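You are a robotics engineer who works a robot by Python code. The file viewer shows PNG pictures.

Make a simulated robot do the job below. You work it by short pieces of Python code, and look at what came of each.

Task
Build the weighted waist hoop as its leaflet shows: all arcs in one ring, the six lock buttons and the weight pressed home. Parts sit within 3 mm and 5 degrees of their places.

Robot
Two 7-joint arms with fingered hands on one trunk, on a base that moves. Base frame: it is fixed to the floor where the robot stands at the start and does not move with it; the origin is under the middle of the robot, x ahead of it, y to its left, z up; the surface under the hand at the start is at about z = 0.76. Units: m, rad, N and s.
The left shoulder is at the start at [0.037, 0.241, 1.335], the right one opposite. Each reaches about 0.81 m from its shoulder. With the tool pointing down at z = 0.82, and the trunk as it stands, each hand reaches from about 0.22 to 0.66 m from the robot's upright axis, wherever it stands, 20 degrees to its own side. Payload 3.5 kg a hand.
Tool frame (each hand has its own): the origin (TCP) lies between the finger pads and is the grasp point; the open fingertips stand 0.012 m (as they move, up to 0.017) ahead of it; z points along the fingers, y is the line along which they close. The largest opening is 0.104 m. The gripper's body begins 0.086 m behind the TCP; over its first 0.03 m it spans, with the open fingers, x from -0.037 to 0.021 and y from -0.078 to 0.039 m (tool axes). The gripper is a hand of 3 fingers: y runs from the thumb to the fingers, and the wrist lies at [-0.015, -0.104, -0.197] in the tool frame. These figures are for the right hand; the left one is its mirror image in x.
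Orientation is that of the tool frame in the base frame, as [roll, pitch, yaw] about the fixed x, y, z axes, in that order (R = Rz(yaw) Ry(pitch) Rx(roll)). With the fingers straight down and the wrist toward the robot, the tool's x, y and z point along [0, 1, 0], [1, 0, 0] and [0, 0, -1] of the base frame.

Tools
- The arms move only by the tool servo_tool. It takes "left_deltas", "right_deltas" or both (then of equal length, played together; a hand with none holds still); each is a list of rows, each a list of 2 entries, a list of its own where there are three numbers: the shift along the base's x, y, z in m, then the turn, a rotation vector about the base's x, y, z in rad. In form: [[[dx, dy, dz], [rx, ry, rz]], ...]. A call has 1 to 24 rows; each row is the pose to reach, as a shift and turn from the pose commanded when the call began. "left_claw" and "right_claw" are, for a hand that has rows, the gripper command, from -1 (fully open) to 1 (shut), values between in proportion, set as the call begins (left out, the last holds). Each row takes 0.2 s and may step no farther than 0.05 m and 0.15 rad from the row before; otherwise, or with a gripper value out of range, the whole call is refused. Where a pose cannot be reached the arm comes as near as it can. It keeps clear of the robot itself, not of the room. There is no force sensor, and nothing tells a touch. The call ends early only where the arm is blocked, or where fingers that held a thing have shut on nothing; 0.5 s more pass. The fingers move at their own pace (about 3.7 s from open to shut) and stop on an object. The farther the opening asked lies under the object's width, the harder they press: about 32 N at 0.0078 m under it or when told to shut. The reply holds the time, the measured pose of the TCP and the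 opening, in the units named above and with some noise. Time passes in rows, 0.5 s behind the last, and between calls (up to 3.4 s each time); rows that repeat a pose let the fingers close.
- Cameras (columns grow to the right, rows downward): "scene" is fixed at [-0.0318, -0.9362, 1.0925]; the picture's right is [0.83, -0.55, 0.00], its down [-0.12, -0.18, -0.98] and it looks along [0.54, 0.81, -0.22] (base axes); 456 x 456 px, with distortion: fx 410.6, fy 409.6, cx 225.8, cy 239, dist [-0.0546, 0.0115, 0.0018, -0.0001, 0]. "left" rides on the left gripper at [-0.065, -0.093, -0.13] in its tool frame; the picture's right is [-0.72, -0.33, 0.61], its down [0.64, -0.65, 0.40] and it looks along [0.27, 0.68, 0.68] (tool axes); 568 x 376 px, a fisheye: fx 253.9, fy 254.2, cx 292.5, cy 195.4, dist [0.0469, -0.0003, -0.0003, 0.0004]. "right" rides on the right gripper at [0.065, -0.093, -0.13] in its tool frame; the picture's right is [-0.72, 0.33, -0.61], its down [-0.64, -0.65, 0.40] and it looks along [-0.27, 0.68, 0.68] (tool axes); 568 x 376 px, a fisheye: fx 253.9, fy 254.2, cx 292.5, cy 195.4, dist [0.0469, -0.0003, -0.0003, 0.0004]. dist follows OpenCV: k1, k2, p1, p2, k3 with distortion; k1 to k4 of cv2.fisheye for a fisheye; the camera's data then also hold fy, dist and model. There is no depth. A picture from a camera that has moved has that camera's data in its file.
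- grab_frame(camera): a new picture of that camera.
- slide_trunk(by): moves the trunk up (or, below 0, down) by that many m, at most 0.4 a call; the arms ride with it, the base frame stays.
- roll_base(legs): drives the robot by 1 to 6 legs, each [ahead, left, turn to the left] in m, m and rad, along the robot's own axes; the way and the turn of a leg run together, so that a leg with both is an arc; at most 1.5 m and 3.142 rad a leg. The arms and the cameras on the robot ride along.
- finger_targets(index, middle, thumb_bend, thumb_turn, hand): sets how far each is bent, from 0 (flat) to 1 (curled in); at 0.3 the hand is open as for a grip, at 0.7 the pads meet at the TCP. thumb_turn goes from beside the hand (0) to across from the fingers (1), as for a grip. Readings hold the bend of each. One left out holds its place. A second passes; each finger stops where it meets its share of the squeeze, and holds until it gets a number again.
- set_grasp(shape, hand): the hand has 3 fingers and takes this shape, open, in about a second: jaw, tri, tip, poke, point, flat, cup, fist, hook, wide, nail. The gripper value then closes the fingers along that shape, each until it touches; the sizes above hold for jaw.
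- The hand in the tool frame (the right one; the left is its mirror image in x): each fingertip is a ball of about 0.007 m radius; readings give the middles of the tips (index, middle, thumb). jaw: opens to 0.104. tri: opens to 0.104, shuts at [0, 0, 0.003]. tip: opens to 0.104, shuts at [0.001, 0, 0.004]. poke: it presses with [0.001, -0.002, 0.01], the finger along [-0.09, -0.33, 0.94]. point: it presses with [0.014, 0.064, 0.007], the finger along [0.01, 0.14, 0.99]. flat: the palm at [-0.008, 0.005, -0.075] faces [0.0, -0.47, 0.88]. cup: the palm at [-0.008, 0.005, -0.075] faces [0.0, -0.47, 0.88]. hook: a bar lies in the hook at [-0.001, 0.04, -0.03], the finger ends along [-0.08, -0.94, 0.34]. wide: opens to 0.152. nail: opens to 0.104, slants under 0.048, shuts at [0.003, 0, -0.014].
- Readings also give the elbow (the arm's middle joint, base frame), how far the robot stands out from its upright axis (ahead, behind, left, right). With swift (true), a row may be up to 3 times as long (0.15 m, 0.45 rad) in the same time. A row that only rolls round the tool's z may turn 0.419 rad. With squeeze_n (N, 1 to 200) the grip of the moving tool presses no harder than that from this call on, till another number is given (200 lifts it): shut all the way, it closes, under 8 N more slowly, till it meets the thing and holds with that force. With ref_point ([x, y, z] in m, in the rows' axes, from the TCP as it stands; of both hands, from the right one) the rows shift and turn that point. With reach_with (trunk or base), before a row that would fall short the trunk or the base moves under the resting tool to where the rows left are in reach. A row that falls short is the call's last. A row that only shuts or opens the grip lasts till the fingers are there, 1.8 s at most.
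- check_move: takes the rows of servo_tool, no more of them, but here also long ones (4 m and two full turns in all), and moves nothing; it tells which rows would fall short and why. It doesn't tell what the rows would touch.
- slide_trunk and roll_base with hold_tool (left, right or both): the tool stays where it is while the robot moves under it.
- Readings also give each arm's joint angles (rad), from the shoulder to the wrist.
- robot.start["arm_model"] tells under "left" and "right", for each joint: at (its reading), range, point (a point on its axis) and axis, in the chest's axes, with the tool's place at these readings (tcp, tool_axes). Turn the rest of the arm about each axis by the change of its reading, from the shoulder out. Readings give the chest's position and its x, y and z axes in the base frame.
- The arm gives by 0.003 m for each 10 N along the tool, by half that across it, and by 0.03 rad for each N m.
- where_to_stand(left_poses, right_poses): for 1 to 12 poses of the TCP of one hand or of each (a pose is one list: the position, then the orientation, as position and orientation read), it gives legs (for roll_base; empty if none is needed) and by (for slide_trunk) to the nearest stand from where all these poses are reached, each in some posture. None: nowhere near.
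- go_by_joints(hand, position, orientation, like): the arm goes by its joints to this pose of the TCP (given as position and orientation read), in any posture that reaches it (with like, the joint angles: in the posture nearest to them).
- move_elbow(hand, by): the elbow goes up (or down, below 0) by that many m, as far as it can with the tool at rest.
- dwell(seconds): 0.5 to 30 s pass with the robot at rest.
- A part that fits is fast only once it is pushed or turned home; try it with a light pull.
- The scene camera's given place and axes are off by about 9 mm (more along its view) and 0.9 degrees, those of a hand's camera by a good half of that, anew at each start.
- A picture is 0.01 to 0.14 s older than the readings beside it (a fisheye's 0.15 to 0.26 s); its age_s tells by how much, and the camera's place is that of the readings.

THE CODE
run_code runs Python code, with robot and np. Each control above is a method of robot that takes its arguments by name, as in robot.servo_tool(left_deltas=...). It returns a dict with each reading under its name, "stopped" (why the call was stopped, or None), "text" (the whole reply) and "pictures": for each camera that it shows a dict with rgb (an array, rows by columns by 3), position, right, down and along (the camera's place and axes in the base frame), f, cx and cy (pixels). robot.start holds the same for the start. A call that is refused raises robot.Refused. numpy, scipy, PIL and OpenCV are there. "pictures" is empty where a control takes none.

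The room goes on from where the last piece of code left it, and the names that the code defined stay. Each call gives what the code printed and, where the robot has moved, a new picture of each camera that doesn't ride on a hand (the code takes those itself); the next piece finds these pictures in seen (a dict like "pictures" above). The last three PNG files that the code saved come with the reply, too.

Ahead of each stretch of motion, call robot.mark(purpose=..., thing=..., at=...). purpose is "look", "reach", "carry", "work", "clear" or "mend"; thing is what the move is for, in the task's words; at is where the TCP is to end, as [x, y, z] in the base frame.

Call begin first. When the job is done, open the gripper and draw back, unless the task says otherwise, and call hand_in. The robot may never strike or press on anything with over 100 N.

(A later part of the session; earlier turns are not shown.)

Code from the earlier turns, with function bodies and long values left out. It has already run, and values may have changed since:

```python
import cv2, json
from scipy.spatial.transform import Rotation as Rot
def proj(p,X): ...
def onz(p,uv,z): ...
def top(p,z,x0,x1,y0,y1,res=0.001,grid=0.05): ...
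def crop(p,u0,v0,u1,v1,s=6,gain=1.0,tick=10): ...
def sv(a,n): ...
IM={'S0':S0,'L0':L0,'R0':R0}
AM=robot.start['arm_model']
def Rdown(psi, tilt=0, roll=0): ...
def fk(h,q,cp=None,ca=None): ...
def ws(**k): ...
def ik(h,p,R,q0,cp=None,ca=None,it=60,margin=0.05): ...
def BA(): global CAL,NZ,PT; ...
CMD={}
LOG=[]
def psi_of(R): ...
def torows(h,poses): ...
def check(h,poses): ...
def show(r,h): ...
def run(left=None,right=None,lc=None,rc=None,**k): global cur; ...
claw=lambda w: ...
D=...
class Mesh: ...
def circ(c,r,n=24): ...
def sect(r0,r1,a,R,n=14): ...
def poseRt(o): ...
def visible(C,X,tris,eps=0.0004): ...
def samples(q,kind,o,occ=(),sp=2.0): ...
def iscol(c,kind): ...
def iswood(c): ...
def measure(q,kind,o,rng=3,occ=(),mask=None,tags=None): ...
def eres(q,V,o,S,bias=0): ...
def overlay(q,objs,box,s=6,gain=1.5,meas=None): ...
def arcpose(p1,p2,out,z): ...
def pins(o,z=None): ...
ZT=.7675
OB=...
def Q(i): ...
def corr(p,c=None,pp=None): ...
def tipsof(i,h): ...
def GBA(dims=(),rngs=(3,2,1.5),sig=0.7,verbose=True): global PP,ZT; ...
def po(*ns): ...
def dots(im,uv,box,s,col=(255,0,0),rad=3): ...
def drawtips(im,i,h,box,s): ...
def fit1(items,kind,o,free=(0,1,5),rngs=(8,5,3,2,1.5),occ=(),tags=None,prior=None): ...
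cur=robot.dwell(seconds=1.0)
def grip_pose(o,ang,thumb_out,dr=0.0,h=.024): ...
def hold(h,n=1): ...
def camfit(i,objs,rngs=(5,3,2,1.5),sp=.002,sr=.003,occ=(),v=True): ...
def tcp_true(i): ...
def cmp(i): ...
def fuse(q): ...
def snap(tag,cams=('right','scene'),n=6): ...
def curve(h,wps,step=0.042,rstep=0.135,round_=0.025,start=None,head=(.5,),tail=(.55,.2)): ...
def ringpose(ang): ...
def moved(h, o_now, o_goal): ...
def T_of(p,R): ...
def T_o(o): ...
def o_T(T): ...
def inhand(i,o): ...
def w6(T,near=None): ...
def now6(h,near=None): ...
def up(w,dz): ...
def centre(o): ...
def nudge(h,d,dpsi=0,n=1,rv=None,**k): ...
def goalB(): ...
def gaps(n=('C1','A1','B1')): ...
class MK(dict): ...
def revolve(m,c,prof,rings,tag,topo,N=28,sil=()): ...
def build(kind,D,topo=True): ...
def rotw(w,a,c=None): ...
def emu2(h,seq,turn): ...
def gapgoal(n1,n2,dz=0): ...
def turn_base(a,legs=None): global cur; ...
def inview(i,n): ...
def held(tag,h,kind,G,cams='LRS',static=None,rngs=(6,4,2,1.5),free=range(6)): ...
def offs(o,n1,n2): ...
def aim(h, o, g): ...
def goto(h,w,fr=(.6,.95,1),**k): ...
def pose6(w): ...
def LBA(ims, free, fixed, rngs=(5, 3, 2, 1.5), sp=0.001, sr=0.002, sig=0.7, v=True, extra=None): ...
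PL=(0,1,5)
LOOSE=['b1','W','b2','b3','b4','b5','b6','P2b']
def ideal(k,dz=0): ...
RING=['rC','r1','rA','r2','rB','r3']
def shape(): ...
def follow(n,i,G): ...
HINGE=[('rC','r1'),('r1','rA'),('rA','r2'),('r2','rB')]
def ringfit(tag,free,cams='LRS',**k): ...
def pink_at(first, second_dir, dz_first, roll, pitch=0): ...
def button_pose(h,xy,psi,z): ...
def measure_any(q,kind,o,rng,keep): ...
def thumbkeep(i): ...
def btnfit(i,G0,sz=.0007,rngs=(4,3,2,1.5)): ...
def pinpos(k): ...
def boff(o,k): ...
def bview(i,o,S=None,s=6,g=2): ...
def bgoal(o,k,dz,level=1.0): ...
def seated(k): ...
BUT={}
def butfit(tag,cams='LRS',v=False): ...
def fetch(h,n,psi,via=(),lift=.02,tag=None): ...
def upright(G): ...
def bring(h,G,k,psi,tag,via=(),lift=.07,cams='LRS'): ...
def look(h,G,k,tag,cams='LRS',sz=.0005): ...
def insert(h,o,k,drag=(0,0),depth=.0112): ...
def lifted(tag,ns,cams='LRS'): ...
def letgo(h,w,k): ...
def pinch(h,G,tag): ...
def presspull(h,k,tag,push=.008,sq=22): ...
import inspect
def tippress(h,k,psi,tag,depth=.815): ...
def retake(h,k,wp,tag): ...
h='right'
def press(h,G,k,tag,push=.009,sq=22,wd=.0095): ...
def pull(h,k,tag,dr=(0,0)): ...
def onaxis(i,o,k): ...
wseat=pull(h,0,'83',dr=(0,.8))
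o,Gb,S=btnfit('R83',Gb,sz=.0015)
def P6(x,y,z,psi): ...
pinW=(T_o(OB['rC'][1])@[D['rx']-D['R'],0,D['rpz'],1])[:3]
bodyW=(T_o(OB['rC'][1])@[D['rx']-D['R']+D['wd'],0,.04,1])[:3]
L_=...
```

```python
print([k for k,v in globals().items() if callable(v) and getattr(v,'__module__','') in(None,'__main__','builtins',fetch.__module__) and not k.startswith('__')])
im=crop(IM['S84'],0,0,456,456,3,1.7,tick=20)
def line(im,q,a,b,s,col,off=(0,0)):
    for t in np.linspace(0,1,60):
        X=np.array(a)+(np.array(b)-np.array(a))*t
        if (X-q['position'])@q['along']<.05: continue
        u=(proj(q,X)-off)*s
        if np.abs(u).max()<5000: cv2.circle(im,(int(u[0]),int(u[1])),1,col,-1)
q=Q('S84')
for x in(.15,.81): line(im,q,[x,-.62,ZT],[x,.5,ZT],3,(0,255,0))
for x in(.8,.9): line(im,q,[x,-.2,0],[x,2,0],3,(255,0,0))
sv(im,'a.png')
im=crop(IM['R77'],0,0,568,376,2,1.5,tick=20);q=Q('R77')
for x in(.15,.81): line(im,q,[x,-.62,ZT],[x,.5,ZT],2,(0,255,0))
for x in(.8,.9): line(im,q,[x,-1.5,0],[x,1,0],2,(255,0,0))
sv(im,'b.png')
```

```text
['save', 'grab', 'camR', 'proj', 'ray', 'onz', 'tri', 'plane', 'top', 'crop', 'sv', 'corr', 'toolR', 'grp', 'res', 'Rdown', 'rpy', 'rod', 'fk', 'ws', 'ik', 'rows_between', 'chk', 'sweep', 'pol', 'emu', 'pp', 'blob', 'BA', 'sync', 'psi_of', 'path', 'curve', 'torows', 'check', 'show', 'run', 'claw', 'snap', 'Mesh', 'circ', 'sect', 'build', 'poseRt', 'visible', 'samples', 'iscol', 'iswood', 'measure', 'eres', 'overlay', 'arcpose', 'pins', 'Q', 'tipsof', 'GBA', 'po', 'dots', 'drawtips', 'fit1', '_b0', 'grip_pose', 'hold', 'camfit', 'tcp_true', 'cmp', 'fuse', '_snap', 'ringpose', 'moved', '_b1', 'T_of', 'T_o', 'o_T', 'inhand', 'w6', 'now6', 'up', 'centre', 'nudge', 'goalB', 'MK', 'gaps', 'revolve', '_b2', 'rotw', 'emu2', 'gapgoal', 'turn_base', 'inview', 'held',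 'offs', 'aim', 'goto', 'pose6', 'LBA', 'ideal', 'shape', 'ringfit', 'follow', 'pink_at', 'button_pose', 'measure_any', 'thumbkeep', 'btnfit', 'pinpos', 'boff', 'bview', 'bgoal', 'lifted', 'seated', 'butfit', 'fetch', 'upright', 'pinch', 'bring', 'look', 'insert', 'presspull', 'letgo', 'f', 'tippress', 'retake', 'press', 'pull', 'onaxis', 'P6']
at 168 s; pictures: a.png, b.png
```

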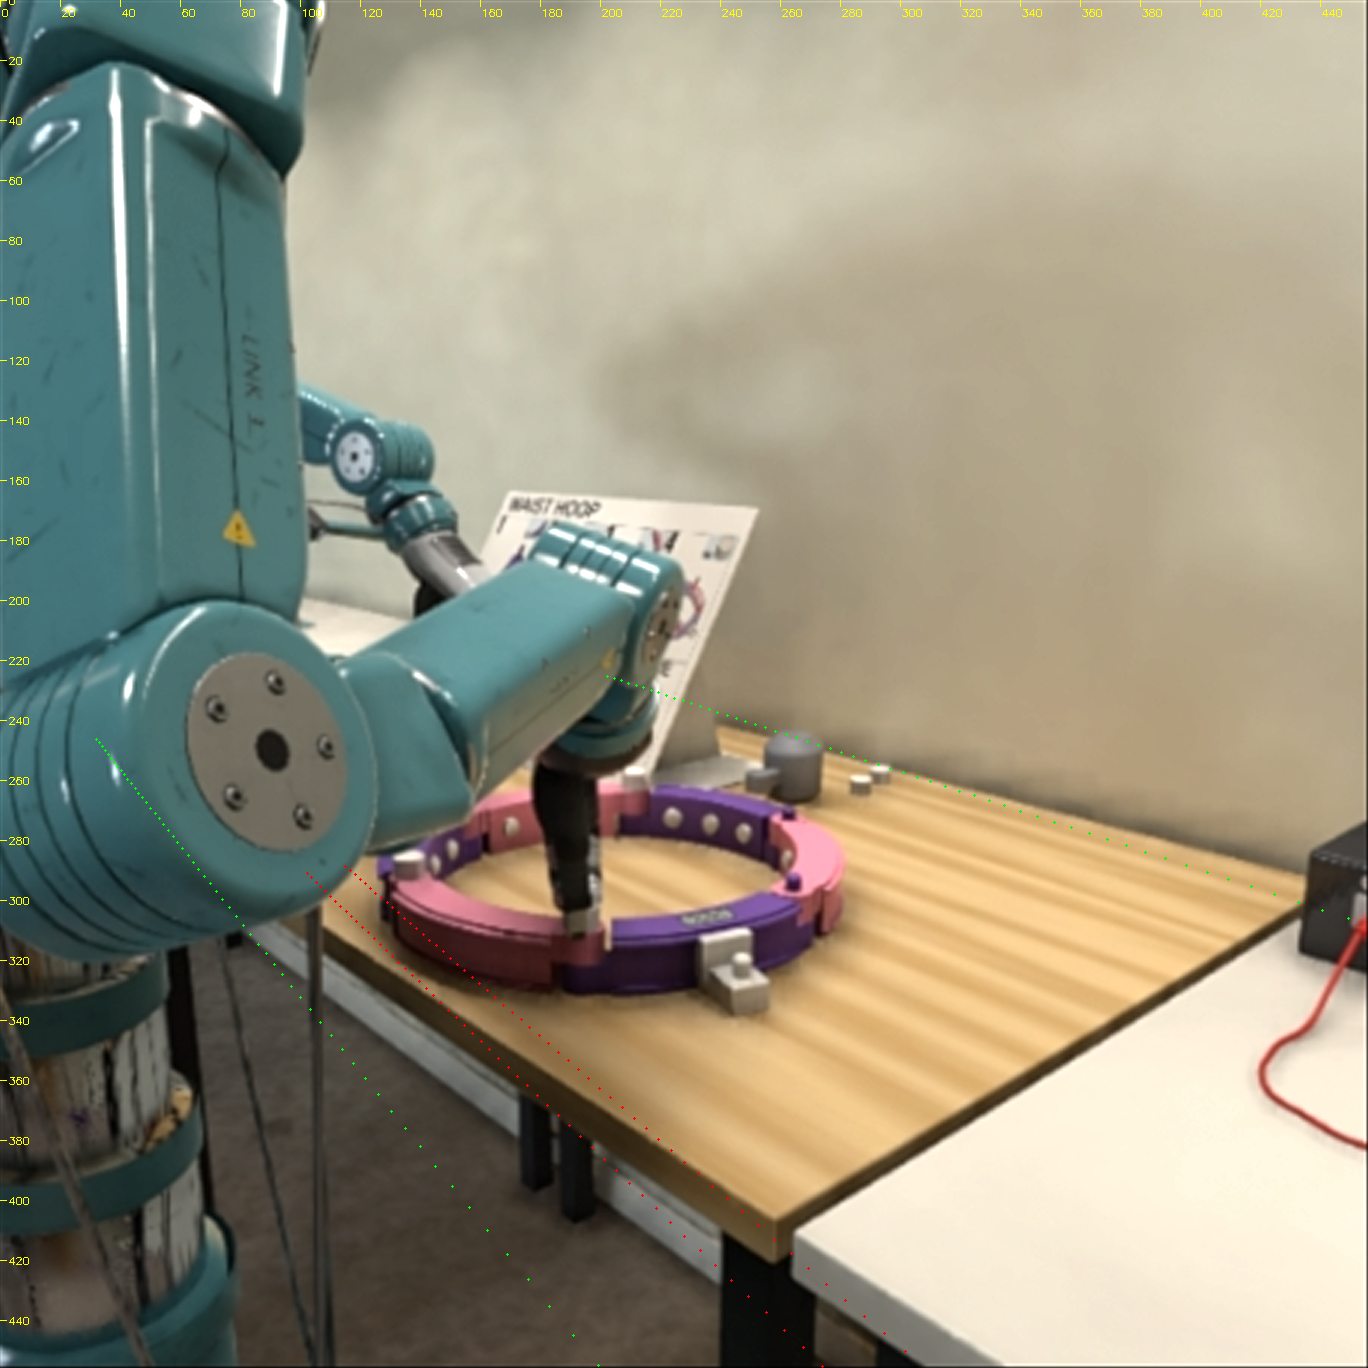

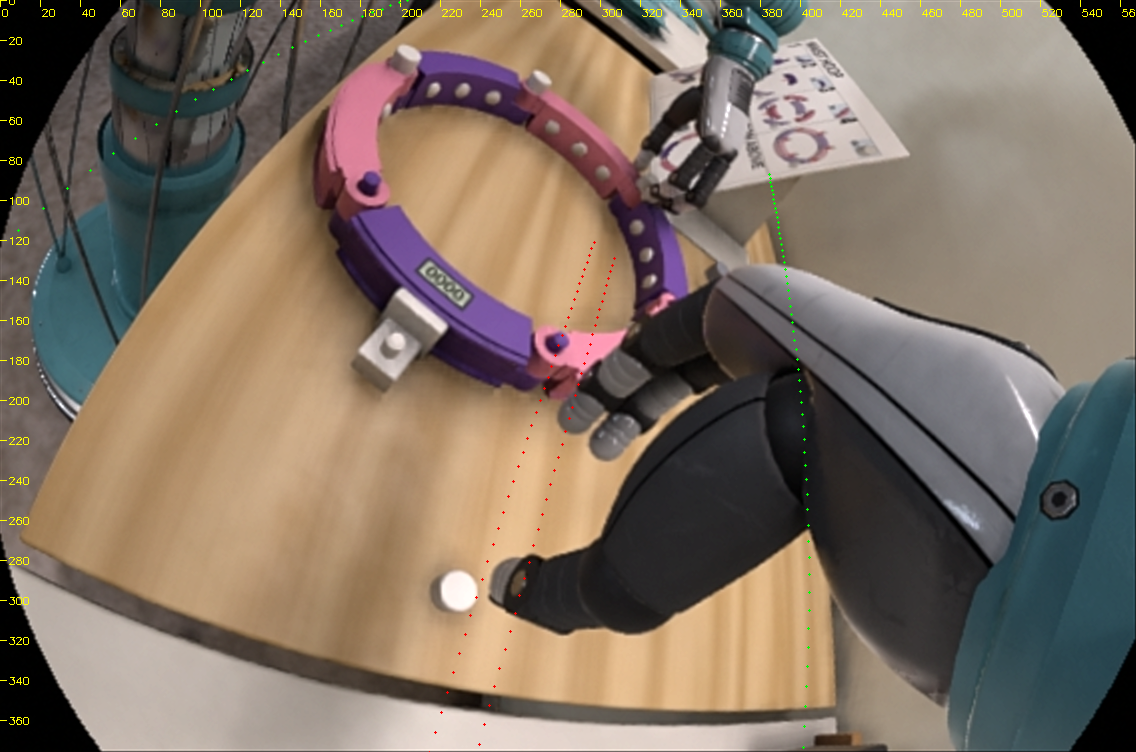

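```python
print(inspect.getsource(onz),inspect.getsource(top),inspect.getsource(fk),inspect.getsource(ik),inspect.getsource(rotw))
q=Q('S84')
for nm,uvs,z in[('near',[(109,307),(180,354),(259,406.5)],ZT),('far',[(240,242),(300,257),(360,273),(433,292.5)],ZT),('skirt foot',[(108,331),(172,379),(200,398),(240,428)],0),('skirt top',[(120,326),(160,355),(220,397)],.08)]:
    print(nm,[np.round(onz(q,u,z),3).tolist() for u in uvs])
q=Q('R77')
for nm,uvs,z in[('near',[(10,268),(60,170),(140,67),(232,1)],ZT),('far',[(417,353),(414,300),(388,115)],ZT),('skirt',[(241,350)],0)]:
    print(nm,[np.round(onz(q,u,z),3).tolist() for u in uvs])
```

```text
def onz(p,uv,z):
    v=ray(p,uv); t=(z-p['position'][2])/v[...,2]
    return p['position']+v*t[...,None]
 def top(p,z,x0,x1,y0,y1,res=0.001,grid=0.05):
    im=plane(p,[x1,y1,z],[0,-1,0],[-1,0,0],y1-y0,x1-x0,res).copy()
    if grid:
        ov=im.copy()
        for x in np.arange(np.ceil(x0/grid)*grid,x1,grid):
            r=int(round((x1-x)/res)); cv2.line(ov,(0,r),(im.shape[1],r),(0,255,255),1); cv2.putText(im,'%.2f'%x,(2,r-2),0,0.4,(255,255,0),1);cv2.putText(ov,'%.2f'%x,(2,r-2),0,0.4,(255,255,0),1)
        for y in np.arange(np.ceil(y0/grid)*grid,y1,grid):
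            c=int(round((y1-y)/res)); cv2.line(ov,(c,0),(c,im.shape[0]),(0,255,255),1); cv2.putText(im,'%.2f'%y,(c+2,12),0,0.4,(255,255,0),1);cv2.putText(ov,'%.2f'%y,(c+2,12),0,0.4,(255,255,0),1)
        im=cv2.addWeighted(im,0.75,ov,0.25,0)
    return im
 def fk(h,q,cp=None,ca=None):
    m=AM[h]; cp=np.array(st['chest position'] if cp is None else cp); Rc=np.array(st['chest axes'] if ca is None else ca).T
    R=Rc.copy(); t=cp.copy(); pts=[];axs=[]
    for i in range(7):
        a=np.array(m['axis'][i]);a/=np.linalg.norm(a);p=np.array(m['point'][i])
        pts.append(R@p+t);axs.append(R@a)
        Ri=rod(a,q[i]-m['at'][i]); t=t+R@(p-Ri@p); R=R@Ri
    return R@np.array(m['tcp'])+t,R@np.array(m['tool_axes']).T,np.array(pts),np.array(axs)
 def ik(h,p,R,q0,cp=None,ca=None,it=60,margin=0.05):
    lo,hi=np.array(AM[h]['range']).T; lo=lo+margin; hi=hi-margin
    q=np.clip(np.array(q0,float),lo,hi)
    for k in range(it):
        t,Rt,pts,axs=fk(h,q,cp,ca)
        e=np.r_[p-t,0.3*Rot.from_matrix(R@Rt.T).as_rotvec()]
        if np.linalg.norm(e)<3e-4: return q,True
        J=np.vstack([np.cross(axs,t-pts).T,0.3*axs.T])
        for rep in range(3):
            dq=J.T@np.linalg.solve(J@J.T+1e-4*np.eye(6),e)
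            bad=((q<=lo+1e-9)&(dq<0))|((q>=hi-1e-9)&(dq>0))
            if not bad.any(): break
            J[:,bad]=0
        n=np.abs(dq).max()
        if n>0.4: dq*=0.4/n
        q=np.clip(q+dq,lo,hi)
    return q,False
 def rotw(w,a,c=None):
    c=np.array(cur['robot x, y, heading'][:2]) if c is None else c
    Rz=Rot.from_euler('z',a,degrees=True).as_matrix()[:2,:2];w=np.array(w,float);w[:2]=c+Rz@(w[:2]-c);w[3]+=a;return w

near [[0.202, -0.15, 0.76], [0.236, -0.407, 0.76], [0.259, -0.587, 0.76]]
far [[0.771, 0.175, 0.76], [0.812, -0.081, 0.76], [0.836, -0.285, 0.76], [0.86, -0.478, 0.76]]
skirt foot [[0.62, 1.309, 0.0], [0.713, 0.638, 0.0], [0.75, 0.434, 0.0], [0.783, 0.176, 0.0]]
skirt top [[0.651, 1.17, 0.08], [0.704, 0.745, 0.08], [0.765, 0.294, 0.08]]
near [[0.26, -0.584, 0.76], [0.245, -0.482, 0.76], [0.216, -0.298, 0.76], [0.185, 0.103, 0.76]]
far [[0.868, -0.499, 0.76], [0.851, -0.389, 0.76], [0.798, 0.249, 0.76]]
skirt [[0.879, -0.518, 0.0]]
at 168 s; pictures: none, as the robot has not moved
```

```python
print(sorted({(round(r['robot x, y, heading'][0],2),round(r['robot x, y, heading'][1],2),round(np.degrees(r['robot x, y, heading'][2]))) for c,r in LOG}))
pts=np.array(AM['right']['point']);print(np.round(pts,3),AM['right']['range'])
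b2=OB['b2'][1];b3=OB['b3'][1];p1=pinpos(1);p2=pinpos(2)
for turn in(45,55,62,70):
    print('TURN',turn)
    for ps in(55,70,85):
        print('  b2',ps,emu2(h,[(.5,-.15,.88,80),(b2[0],b2[1],.84,ps),(b2[0],b2[1],.774,ps)],turn)[:130])
        print('  b3',ps,emu2(h,[(.5,-.15,.88,80),(b3[0],b3[1],.84,ps),(b3[0],b3[1],.774,ps)],turn)[:130])
    print('  pins',emu2(h,[(.5,-.15,.88,80),(.7,-.12,.84,70),(p1[0],p1[1],.85,50),(p1[0],p1[1],.805,50),(p2[0],p2[1],.805,60)],turn)[:130])
    print('  W',emu2(h,[(.5,-.15,.88,80),(.66,-.095,.8,100),(.6,-.2,.87,80),(.48,-.42,.85,20),(.362,-.463,.83,-13),(.362,-.463,.79,-13)],turn)[:130])
```

```text
[(0.02, -0.2, 1), (0.02, -0.2, 44)]
[[ 0.02  -0.174  0.   ]
 [ 0.02  -0.24   0.   ]
 [ 0.041 -0.274 -0.082]
 [ 0.117 -0.35  -0.265]
 [ 0.185 -0.326 -0.205]
 [ 0.275 -0.264 -0.05 ]
 [ 0.31  -0.264 -0.093]] [[-1.15192, 2.96706], [-0.40143, 2.56563], [-2.56563, 2.56563], [0.03491, 2.51327], [-2.86234, 2.86234], [-2.00713, 2.00713], [-3.00197, 3.00197]]
TURN 45
  b2 55 every row is in reach
  b3 55 every row is in reach
  b2 70 every row is in reach
  b3 70 right hand would fall short: row 3 (row 3: the arm is stretched; short by 0.04 m and 0.0 rad; the last pose is in reach with the t
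  b2 85 right hand would fall short: row 3 (row 3: the arm is stretched; short by 0.004 m and 0.0 rad; the last pose is in reach with the 
  b3 85 right hand would fall short: row 2, 3 (row 2: the arm is stretched; short by 0.016 m and 0.0 rad; the last pose is in reach with t
  pins every row is in reach
  W every row is in reach
TURN 55
  b2 55 every row is in reach
  b3 55 every row is in reach
  b2 70 every row is in reach
  b3 70 every row is in reach
  b2 85 every row is in reach
  b3 85 right hand would fall short: row 3 (row 3: the arm is stretched; short by 0.039 m and 0.0 rad; the last pose is in reach with the 
  pins every row is in reach
  W every row is in reach
TURN 62
  b2 55 every row is in reach
  b3 55 every row is in reach
  b2 70 every row is in reach
  b3 70 every row is in reach
  b2 85 every row is in reach
  b3 85 right hand would fall short: row 3 (row 3: the arm is stretched; short by 0.008 m and 0.0 rad; the last pose is in reach with the 
  pins every row is in reach
  W every row is in reach
TURN 70
  b2 55 every row is in reach
  b3 55 every row is in reach
  b2 70 every row is in reach
  b3 70 every row is in reach
  b2 85 every row is in reach
  b3 85 every row is in reach
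  pins every row is in reach
  W right hand would fall short: row 5, 6 (row 5: the arm would meet the robot's body; short by 0.101 m and 0.454 rad; another posture
at 168 s; pictures: scene
```

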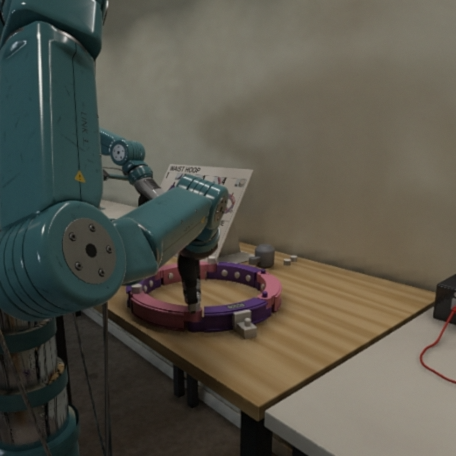

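```python
w0=now6(h,64)
robot.mark(purpose='clear',thing='lock button',at=[float(w0[0]),float(w0[1]),.87])
run(right=curve(h,[up(w0,.056)]),rc=claw(.034))
wt=rotw(up(w0,.056)[:4],56)
robot.mark(purpose='reach',thing='lock button',at=[float(b2[0]),float(b2[1]),.7745])
turn_base(56)
snap('85',('left','right','scene'))
sv(np.hstack([IM['L85']['rgb'],IM['R85']['rgb']]),'b.png')
butfit('85');cmp('R85')
```

```text
t 169.5 right [0.2979, -0.3351, 0.869] psi 63.99 err mm [-0.3  1.3 -0.7] mrad [-5.7  2.4 -0. ] w 0.0331 stopped None
   tips [[0.0058, 0.0238, 0.0043], [-0.0105, 0.0239, 0.0045], [-0.0006, -0.0254, 0.0027]] q [-0.143, 0.56, -0.326, 2.407, 0.705, -1.344, -0.436] elbow [0.0467, -0.5893, 0.9944]
   NOTE ["right joints allow a turn about the tool's z of: [0.524, -4.014]"]
[0.0226, -0.1997, 0.976] None
t 172.4 left [0.0765, 0.1909, 0.875] psi -12.65 err mm [-0.6  0.6 -0.6] mrad [-1.8  1.   2. ] w 0.0298 stopped None
   tips [[-0.0063, 0.0223, 0.0055], [0.0107, 0.0245, 0.004], [0.0, -0.0242, 0.003]] q [1.168, 1.117, -1.679, 2.142, 1.141, -0.597, -0.117] elbow [-0.2815, 0.2437, 1.1765]
t 172.4 right [0.2942, -0.0483, 0.8691] psi 119.12 err mm [-0.6  0.2 -0.4] mrad [-4.8 -1.9 -0.1] w 0.0331 stopped None
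   tips [[0.0058, 0.0238, 0.0043], [-0.0105, 0.0239, 0.0045], [-0.0006, -0.0254, 0.0027]] q [-0.143, 0.56, -0.326, 2.407, 0.705, -1.344, -0.436] elbow [0.3587, -0.4024, 0.9954]
  pins vs counter frame mm [[0.0, 0.0], [0.0, 0.0], [-0.1, -0.4], [0.5, -0.2], [1.3, 0.6], [1.4, 0.5]]
  parts vs counter frame {'rC': (0.0, 0.0), 'r1': (0.3, -0.13), 'rA': (0.5, -0.24), 'r2': (0.8, -0.3), 'rB': (1.4, 0.07), 'r3': (1.1, -0.67)}
  best hexagon: centre [ 0.3943 -0.2181] turn -0.19 pin errors [0.4 0.1 0.5 0.4 0.4 0.8] radii [150.4 149.9 149.5 149.8 150.2 149.2]
  buttons: base over the arc mm {'k5': 0.77, 'k4': 0.58, 'k3': 0.23, 'k0': 0.33} off axis {'k5': [0.0, 0.0], 'k4': [0.0, -0.1], 'k3': [-0.0, -0.0], 'k0': [0.1, -0.0]}
   R85 true-read [-0.3 -0.2  0.3] [ 1.8 -1.2  2.3] true-cmd [-0.9  0.1 -0. ] [-3.1 -3.1  2.3]
at 172 s; pictures: scene, b.png
```

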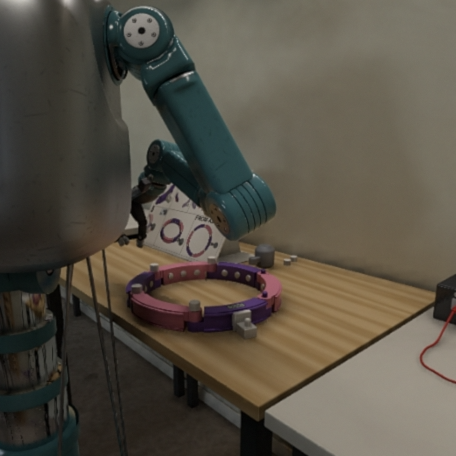

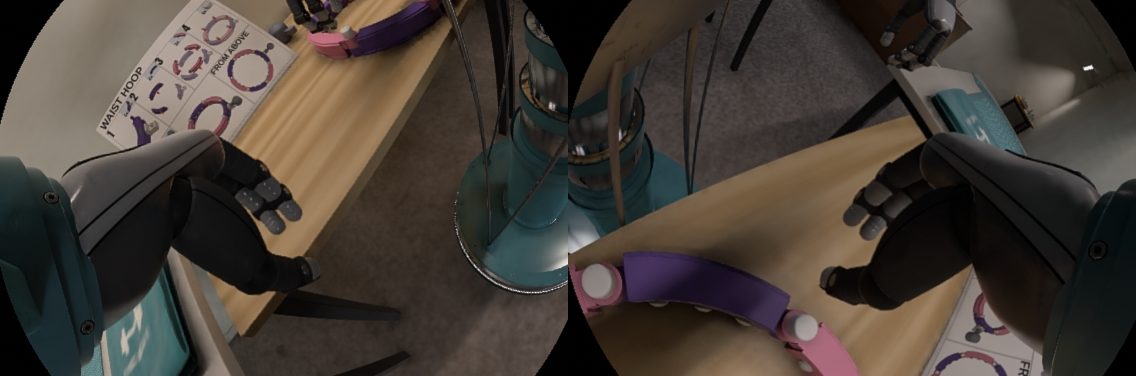

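```python
old={n:OB[n][1].copy() for n in LOOSE}
ims=[i for i in IM if i[0]=='R' and i in NZ and inview(i,'b2') and np.linalg.norm(IM[i]['position']-b2[:3])<.55]
print(ims,[round(float(np.linalg.norm(IM[i]['position']-b2[:3])),2) for i in ims])
vs=[]
for i in['S85','R78']+ims[:2]:
    u=np.round(proj(Q(i),b2[:3])).astype(int);vs.append(overlay(Q(i),[OB[n] for n in LOOSE],(u[0]-45,u[1]-45,u[0]+25,u[1]+20),6,1.8))
sv(np.hstack(vs),'a.png')
```

```text
['R2', 'R7', 'R8', 'R9', 'R10', 'R11', 'R12', 'R13', 'R14', 'R15'] [0.51, 0.53, 0.53, 0.35, 0.32, 0.34, 0.34, 0.34, 0.44, 0.43]
at 172 s; pictures: a.png
```

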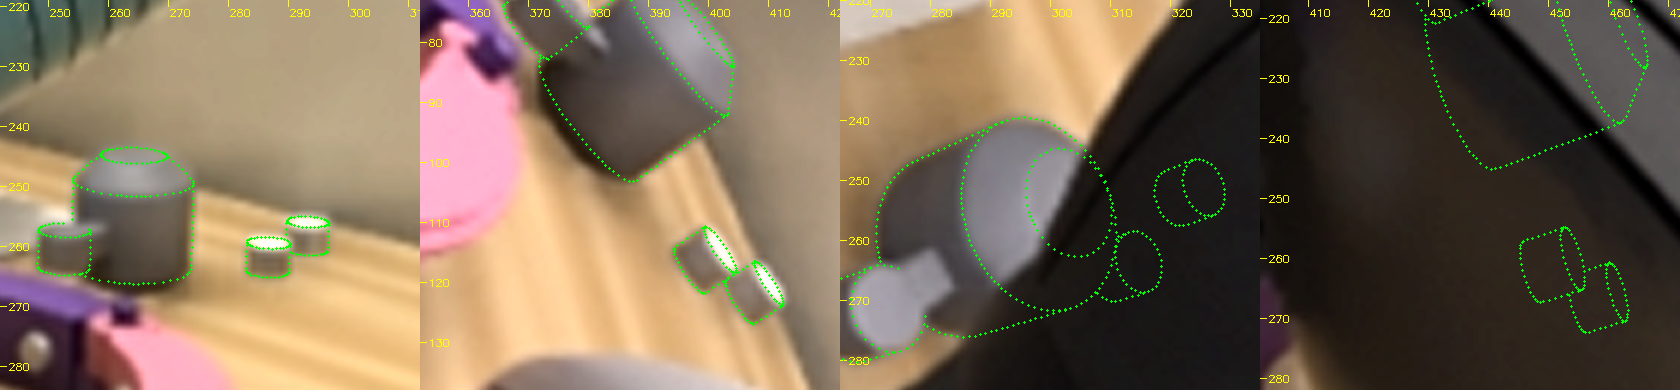

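```python
psi=78
w=button_pose(h,OB['b2'][1],psi,ZT+.0143)
PR=curve(h,[[.46,-.165,.875,98,0,0],[.70,-.165,.868,80,0,0],up(w,.06),up(w,.02)],round_=[.08,.04,.02],tail=(.5,.2,.04))
print(len(PR),np.round([np.r_[p,psi_of(R)] for p,R in PR],3))
robot.mark(purpose='reach',thing='lock button',at=list(map(float,w[:3])))
run(right=PR,rc=claw(.034))
snap('86',('right','scene'))
LBA(['R86','S86','R78'],{'b2':(0,1),'b3':(0,1),'W':PL},RING+list(BUT),rngs=(6,4,2,1.5));cmp('R86')
sv(overlay(Q('R86'),[OB[n] for n in LOOSE],(0,0,568,376),2,1.5),'a.png')
sv(crop(IM['S86'],240,150,360,280,7,1.8),'b.png')
```

```text
16 [[  0.311  -0.06    0.87  117.034]
 [  0.344  -0.083   0.871 112.849]
 [  0.377  -0.106   0.872 108.665]
 [  0.41   -0.129   0.873 104.493]
 [  0.445  -0.147   0.874 100.46 ]
 [  0.484  -0.159   0.874  96.696]
 [  0.523  -0.164   0.873  93.307]
 [  0.563  -0.165   0.872  90.262]
 [  0.603  -0.165   0.871  87.26 ]
 [  0.643  -0.165   0.87   84.257]
 [  0.683  -0.162   0.867  81.272]
 [  0.712  -0.141   0.852  79.035]
 [  0.724  -0.117   0.824  78.041]
 [  0.724  -0.116   0.804  78.   ]
 [  0.724  -0.116   0.796  78.   ]
 [  0.724  -0.116   0.794  78.   ]]
t 175.9 right [0.7233, -0.1162, 0.793] psi 78.10 err mm [-1.  -0.2 -1.5] mrad [-11.2  -1.7   1.8] w 0.0331 stopped None
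   tips [[0.0058, 0.0238, 0.0043], [-0.0105, 0.0239, 0.0045], [-0.0006, -0.0254, 0.0027]] q [0.347, 0.812, -0.017, 0.977, 1.333, -0.995, -1.011] elbow [0.475, -0.3436, 1.0594]
   NOTE ["right joints allow a turn about the tool's z of: [2.618, -0.349]"]
   R86 {'b2': (21, 0.09), 'W': (222, 0.14), 'rA': (74, 0.09)}
   S86 {'b2': (48, 0.07), 'b3': (34, 0.07), 'W': (101, 0.08)}
   R78 {'b2': (53, 0.07), 'b3': (50, 0.07), 'W': (124, 0.09), 'rC': (385, 0.15), 'r1': (154, 0.18), 'rA': (97, 0.09), 'r2': (62, 0.14), 'r3': (46, 0.11), 'k3': (30, 0.19)}
b2 [ 0.7266 -0.1159  0.7602] [ 0.    0.   -4.25]
b3 [ 0.7669 -0.0986  0.7602] [0.   0.   2.74]
W [ 0.6602 -0.0955  0.7602] [ 0.   0.  15.4]
   R86 true-read [0.3 0.1 1. ] [2.1 1.1 0.3] true-cmd [-0.7 -0.  -0.5] [-9.1 -0.6  2.2]
at 176 s; pictures: scene, a.png, b.png
```

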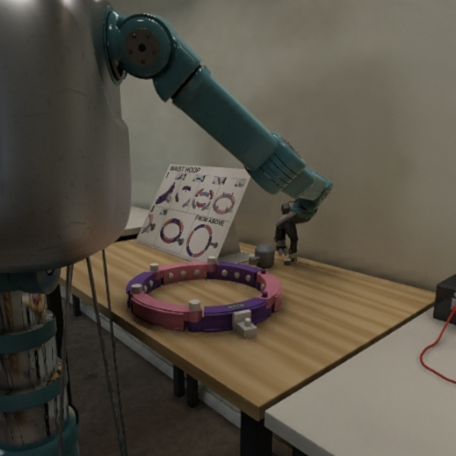

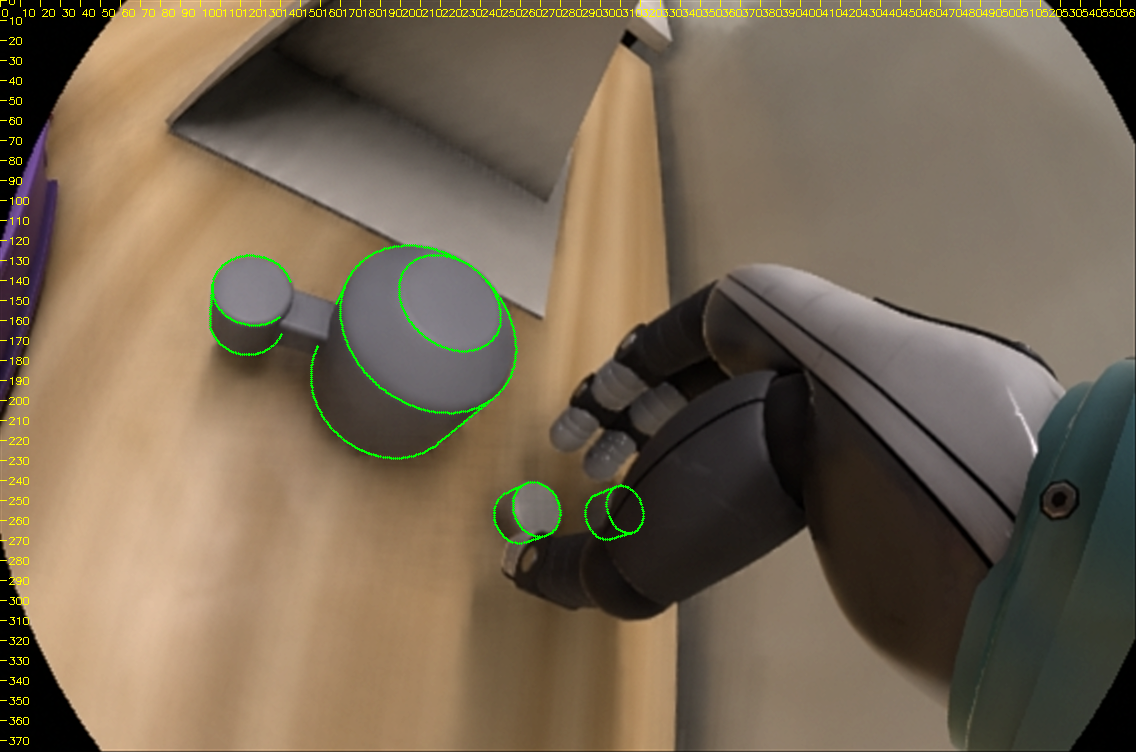

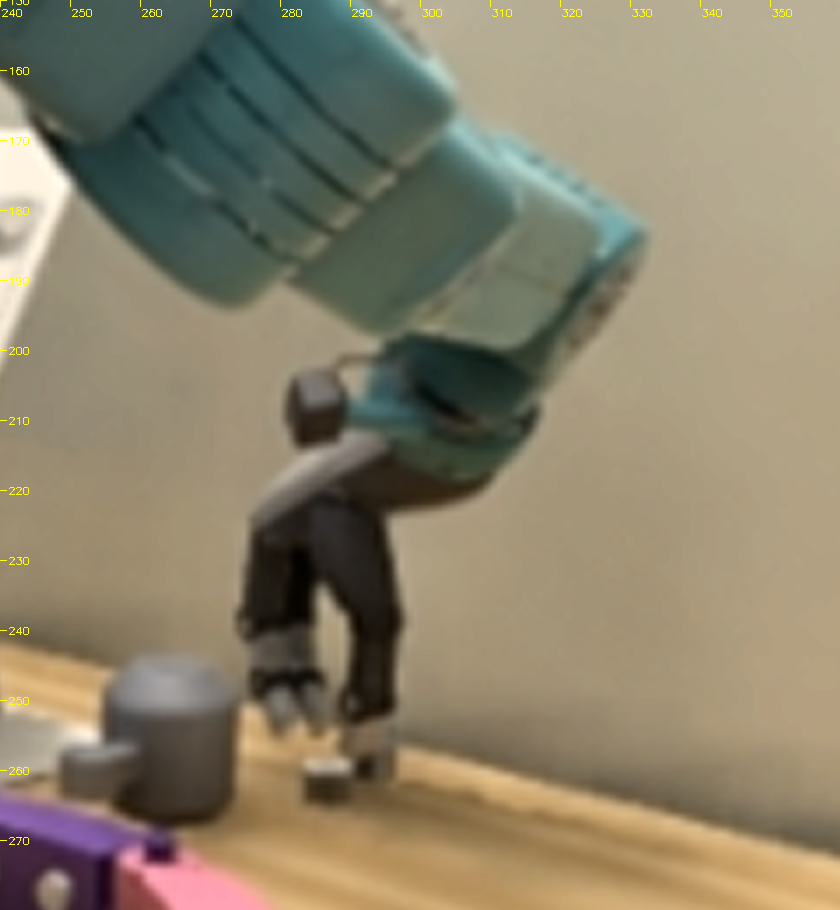

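```python
def lower(h,n,psi,i,tag):
    p,R=tcp_true(i);w=button_pose(h,OB[n][1],psi,ZT+.0143);w[:3]-=(p-CMD[h][0]);w[:3]-=Rdown(psi)@[.0005,.0003,0]
    w0=now6(h,psi);v=w.copy();v[2]=w0[2]-.007
    run(**{h:[pose6(v),pose6(up(w,.004)),pose6(up(w,.0005)),pose6(w)]})
    snap(tag,(h,'scene'));i=h[0].upper()+tag
    LBA([i],{n:(0,1)},[k for k in LOOSE if k!=n]+RING,rngs=(3,2,1.5),v=False);cmp(i)
    old=OB[n][1].copy();return btnfit(i,inhand(i,old),sz=.0004)
o,Gb,S=lower(h,'b2',psi,'R86','87')
assert np.linalg.norm(Gb[:2,3]-[-.0015,.0008])<.004 and .013<Gb[2,3]<.0156
LOOSE.remove('b2')
o,Gb,S=pinch(h,Gb,'88')
sv(bview('R88',o,S),'a.png')
```

```text
t 176.9 right [0.7244, -0.1157, 0.7741] psi 77.99 err mm [-1.3  0.6 -0.8] mrad [-10.8   0.2  -0.2] w 0.0331 stopped None
   tips [[0.0058, 0.0238, 0.0043], [-0.0105, 0.0239, 0.0045], [-0.0006, -0.0254, 0.0027]] q [0.393, 0.775, -0.028, 0.874, 1.339, -0.974, -1.091] elbow [0.4733, -0.3311, 1.0579]
   NOTE ["right joints allow a turn about the tool's z of: [2.618, -0.349]"]
   R87 true-read [ 0.3 -0.5  0.8] [ 1.3 -0.1  1.7] true-cmd [-0.9  0.1 -0. ] [-9.4  0.1  1.5]
  button in hand: base [-1.8  1.1 14.7] axis tilt deg [ 0.7 -0.1] n 47 res 0.12
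t 178.3 right [0.7243, -0.1158, 0.7739] psi 77.99 err mm [-1.4  0.5 -1. ] mrad [-11.2  -1.7  -0.2] w 0.0172 stopped None
   tips [[0.0058, 0.0135, 0.003], [-0.0112, 0.0141, 0.0031], [0.0005, -0.0153, 0.002]] q [0.391, 0.775, -0.028, 0.874, 1.339, -0.974, -1.091] elbow [0.4752, -0.3313, 1.0556]
   NOTE ["right joints allow a turn about the tool's z of: [2.618, -0.349]"]
  button in hand: base [-2.5  1.5 14.6] axis tilt deg [-0.8 -0.9] n 45 res 0.16
at 178 s; pictures: scene, a.png
```

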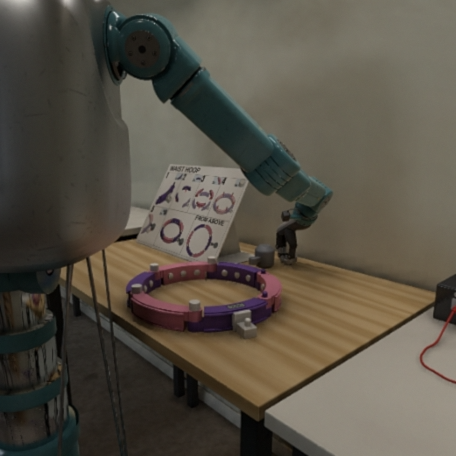

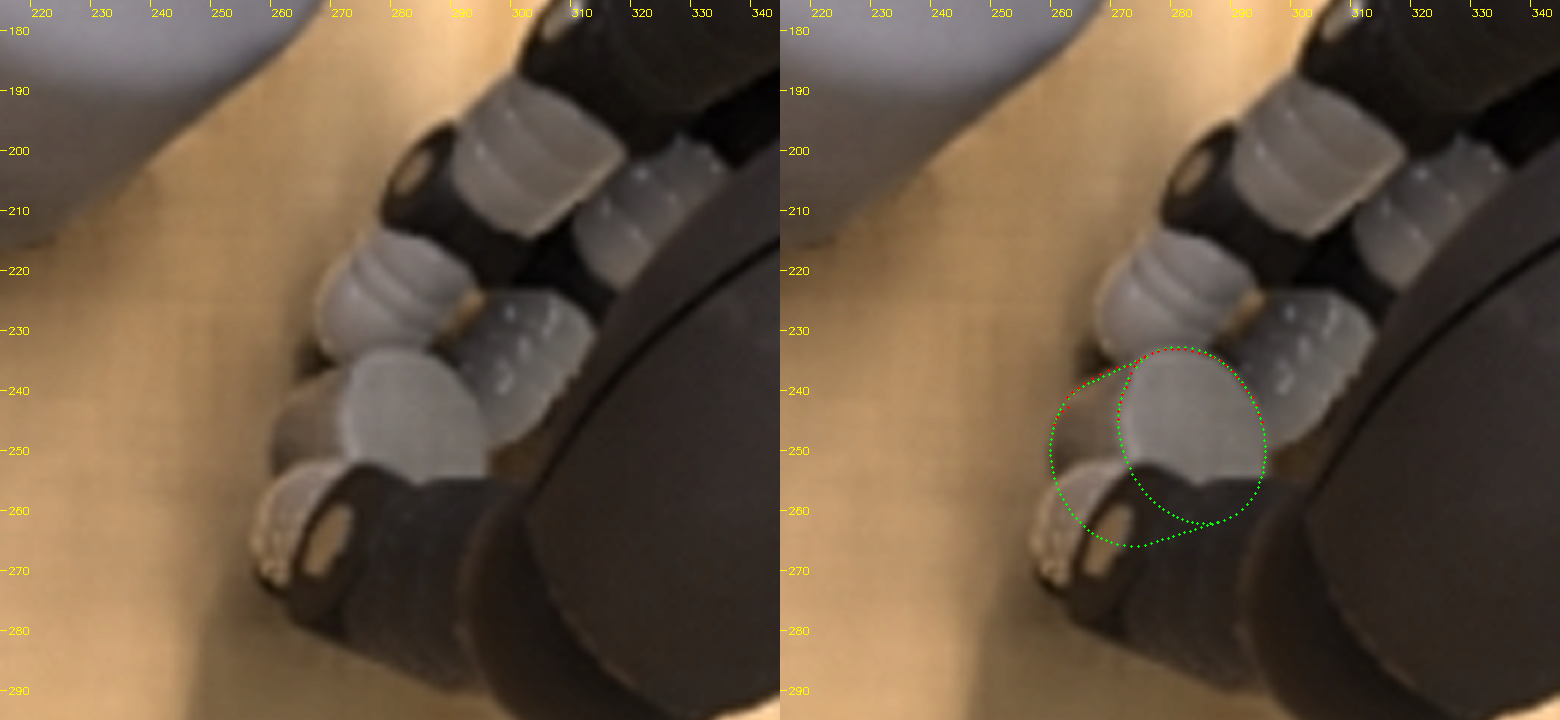

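```python
def butfit(tag,cams='LRS',v=False):
    ex=[(lambda a,b:(pins(a,.03)[1]-pins(b,.03)[0])[:2]/.0004,ns) for ns in HINGE]
    for n,k in BUT.items():
        a,j=[('rC',0),('rC',1),('rA',0),('rA',1),('rB',0),('rB',1)][k];ex.append((lambda o,b,j=j:(pins(o)[j]-b[:3])[:2]/.0003,(a,n)))
    LBA([c+tag for c in cams],{**{n:PL for n in RING},**{n:(0,1,2) for n in BUT}},LOOSE,extra=ex,rngs=(3,2,1.5),v=v);shape()
    print('  buttons: base over the arc mm',{n:round(float(OB[n][1][2]-ZT-D['Hp'])*1e3,2) for n in BUT})
o,Gb,S=bring(h,Gb,1,75,'89',lift=.075)
```

```text
t 181.4 right [0.4485, -0.3588, 0.8291] psi 75.24 err mm [ 0.  -1.4  0.3] mrad [-10.5   1.8   4.2] w 0.0153 stopped None
   tips [[0.0056, 0.0115, 0.0035], [-0.0126, 0.0142, 0.0038], [-0.0003, -0.0164, 0.0029]] q [-0.935, 0.162, 0.908, 2.089, 1.408, -1.112, -1.168] elbow [0.1721, -0.5276, 1.0864]
   NOTE ["right joints allow a turn about the tool's z of: [0.698, -3.665]"]
  pins vs counter frame mm [[0.0, 0.0], [0.0, 0.0], [-0.3, -0.5], [0.5, -0.1], [1.1, 0.8], [1.3, 0.7]]
  parts vs counter frame {'rC': (0.0, 0.0), 'r1': (0.5, -0.19), 'rA': (0.4, -0.33), 'r2': (0.8, -0.38), 'rB': (1.4, 0.07), 'r3': (1.2, -0.61)}
  best hexagon: centre [ 0.3942 -0.2179] turn -0.20 pin errors [0.5 0.1 0.7 0.4 0.5 0.8] radii [150.4 150.  149.3 149.8 150.3 149.2]
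  buttons: base over the arc mm {'k5': 0.52, 'k4': 0.62, 'k3': 0.61, 'k0': 0.48}
   R89 true-read [ 0.4 -0.1  0.1] [ 1.5 -0.9 -1.8] true-cmd [ 0.5 -1.5  0.3] [-9.   0.9  2.4]
  button in hand: base [-2.8  0.4 14.6] axis tilt deg [-2.7 -1.2] n 42 res 0.19
  button base - pin top mm [ 0.18 -2.87  4.87] over seat 14.81 axis deg [ 2.3 -1.3] top - pin axis [ 0.75 -3.2 ]
at 181 s; pictures: scene, a.png, b.png
```

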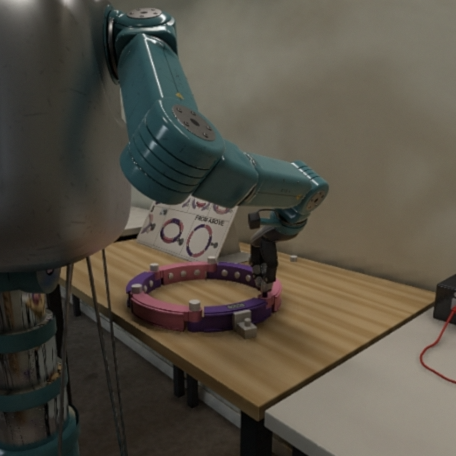

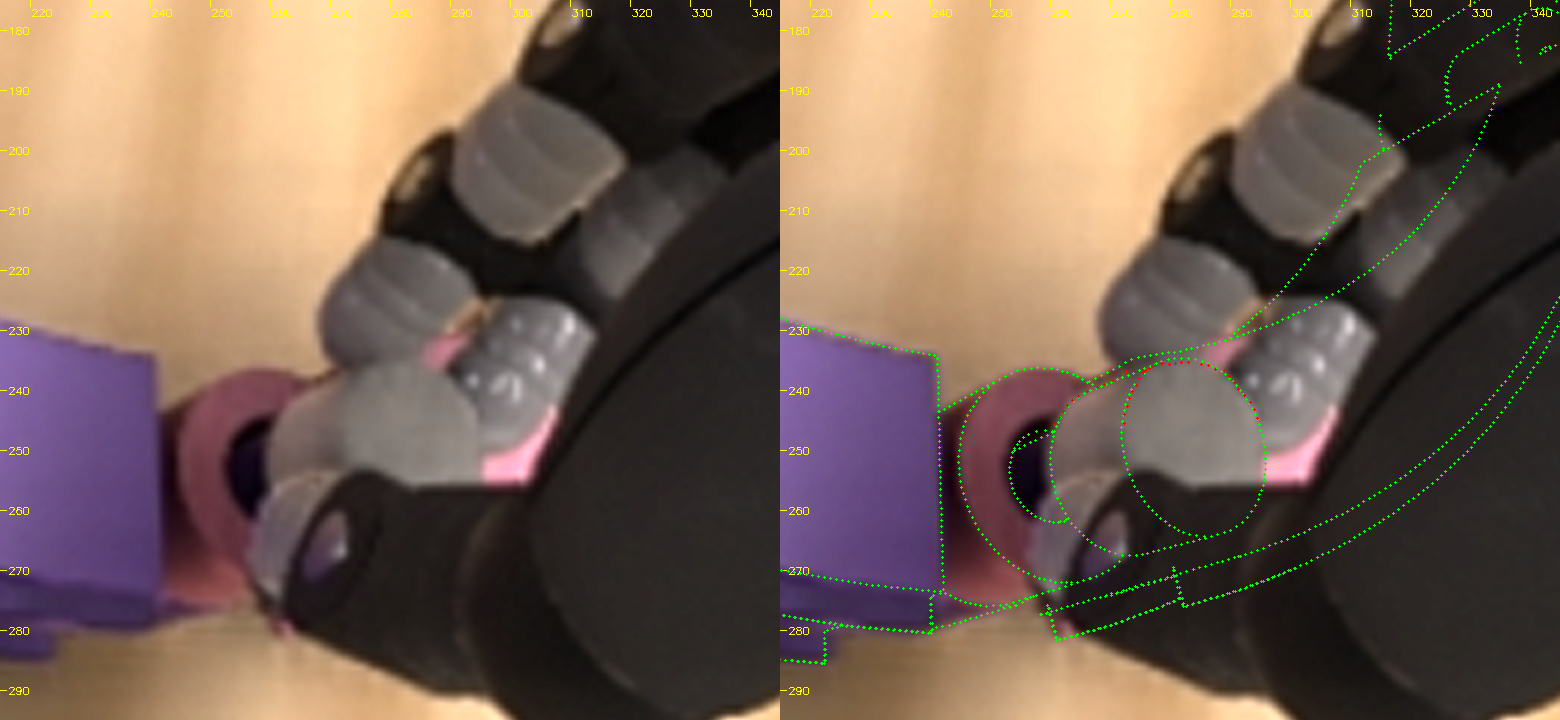

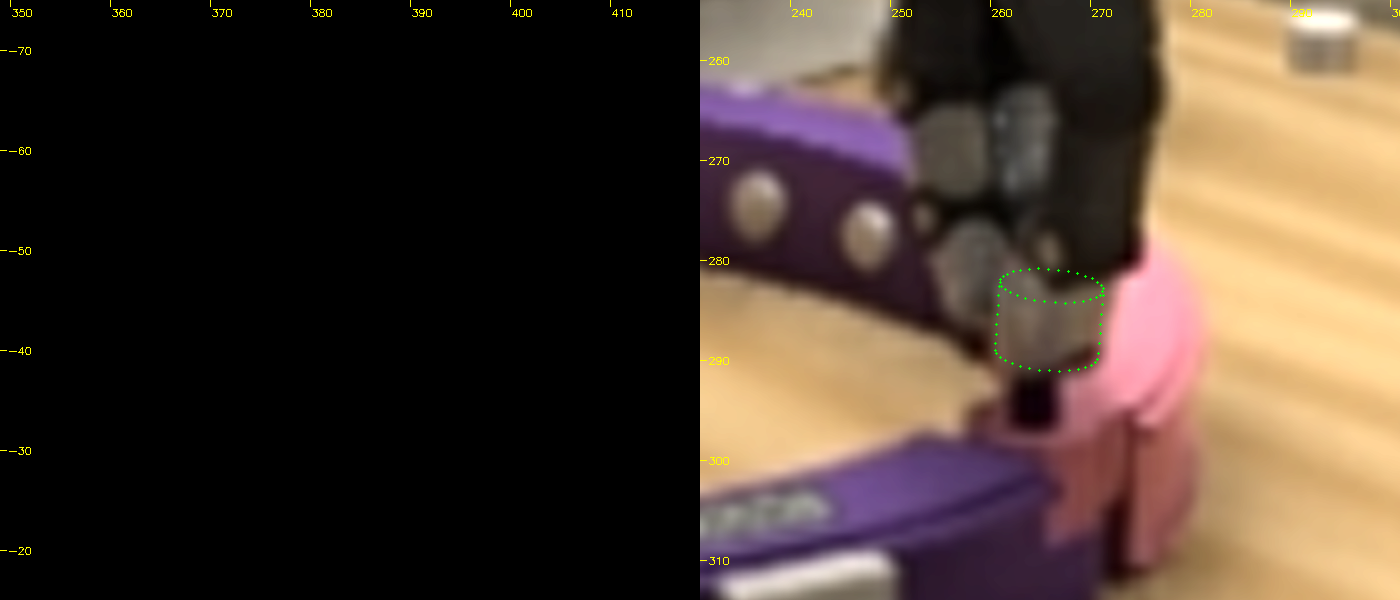

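```python
insert(h,o,1)
o,Gb,S=look(h,Gb,1,'90');onaxis('R90',o,1)
```

```text
t 183.3 right [0.4478, -0.3553, 0.8155] psi 75.11 err mm [-0.1 -1.   0.8] mrad [-4.6  0.7  2. ] w 0.0158 stopped None
   tips [[0.0056, 0.012, 0.0032], [-0.0108, 0.0142, 0.0025], [-0.0001, -0.0164, 0.0021]] q [-0.916, 0.147, 0.873, 2.075, 1.365, -1.077, -1.189] elbow [0.1674, -0.5224, 1.0832]
   NOTE ["right joints allow a turn about the tool's z of: [0.698, -3.665]"]
  pins vs counter frame mm [[0.0, 0.0], [0.0, 0.0], [0.4, -0.9], [1.4, -0.5], [2.1, 0.9], [2.0, 1.0]]
  parts vs counter frame {'rC': (0.0, 0.0), 'r1': (0.5, -0.29), 'rA': (1.2, -0.43), 'r2': (1.8, -0.54), 'rB': (2.3, -0.05), 'r3': (1.7, -0.78)}
  best hexagon: centre [ 0.3942 -0.2178] turn -0.37 pin errors [0.7 0.3 0.5 0.4 0.5 0.9] radii [150.7 149.7 149.5 149.8 150.3 149.1]
  buttons: base over the arc mm {'k5': 0.69, 'k4': 0.62, 'k3': 0.6, 'k0': 0.43}
   R90 true-read [ 0.3  0.1 -0.5] [-0.7  0.1 -0.5] true-cmd [ 0.1 -0.8  0.3] [-5.3  0.8  1.6]
  button in hand: base [-2.8  0.4 14.6] axis tilt deg [-2.1 -1. ] n 43 res 0.22
  button base - pin top mm [-0.08  0.51 -9.23] over seat 0.72 axis deg [ 0.7 -0.6] top - pin axis [0.09 0.37]
  on the pin axis: over the arc 1.06 side [-0.2  0.2]
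at 183 s; pictures: scene, a.png, b.png
```

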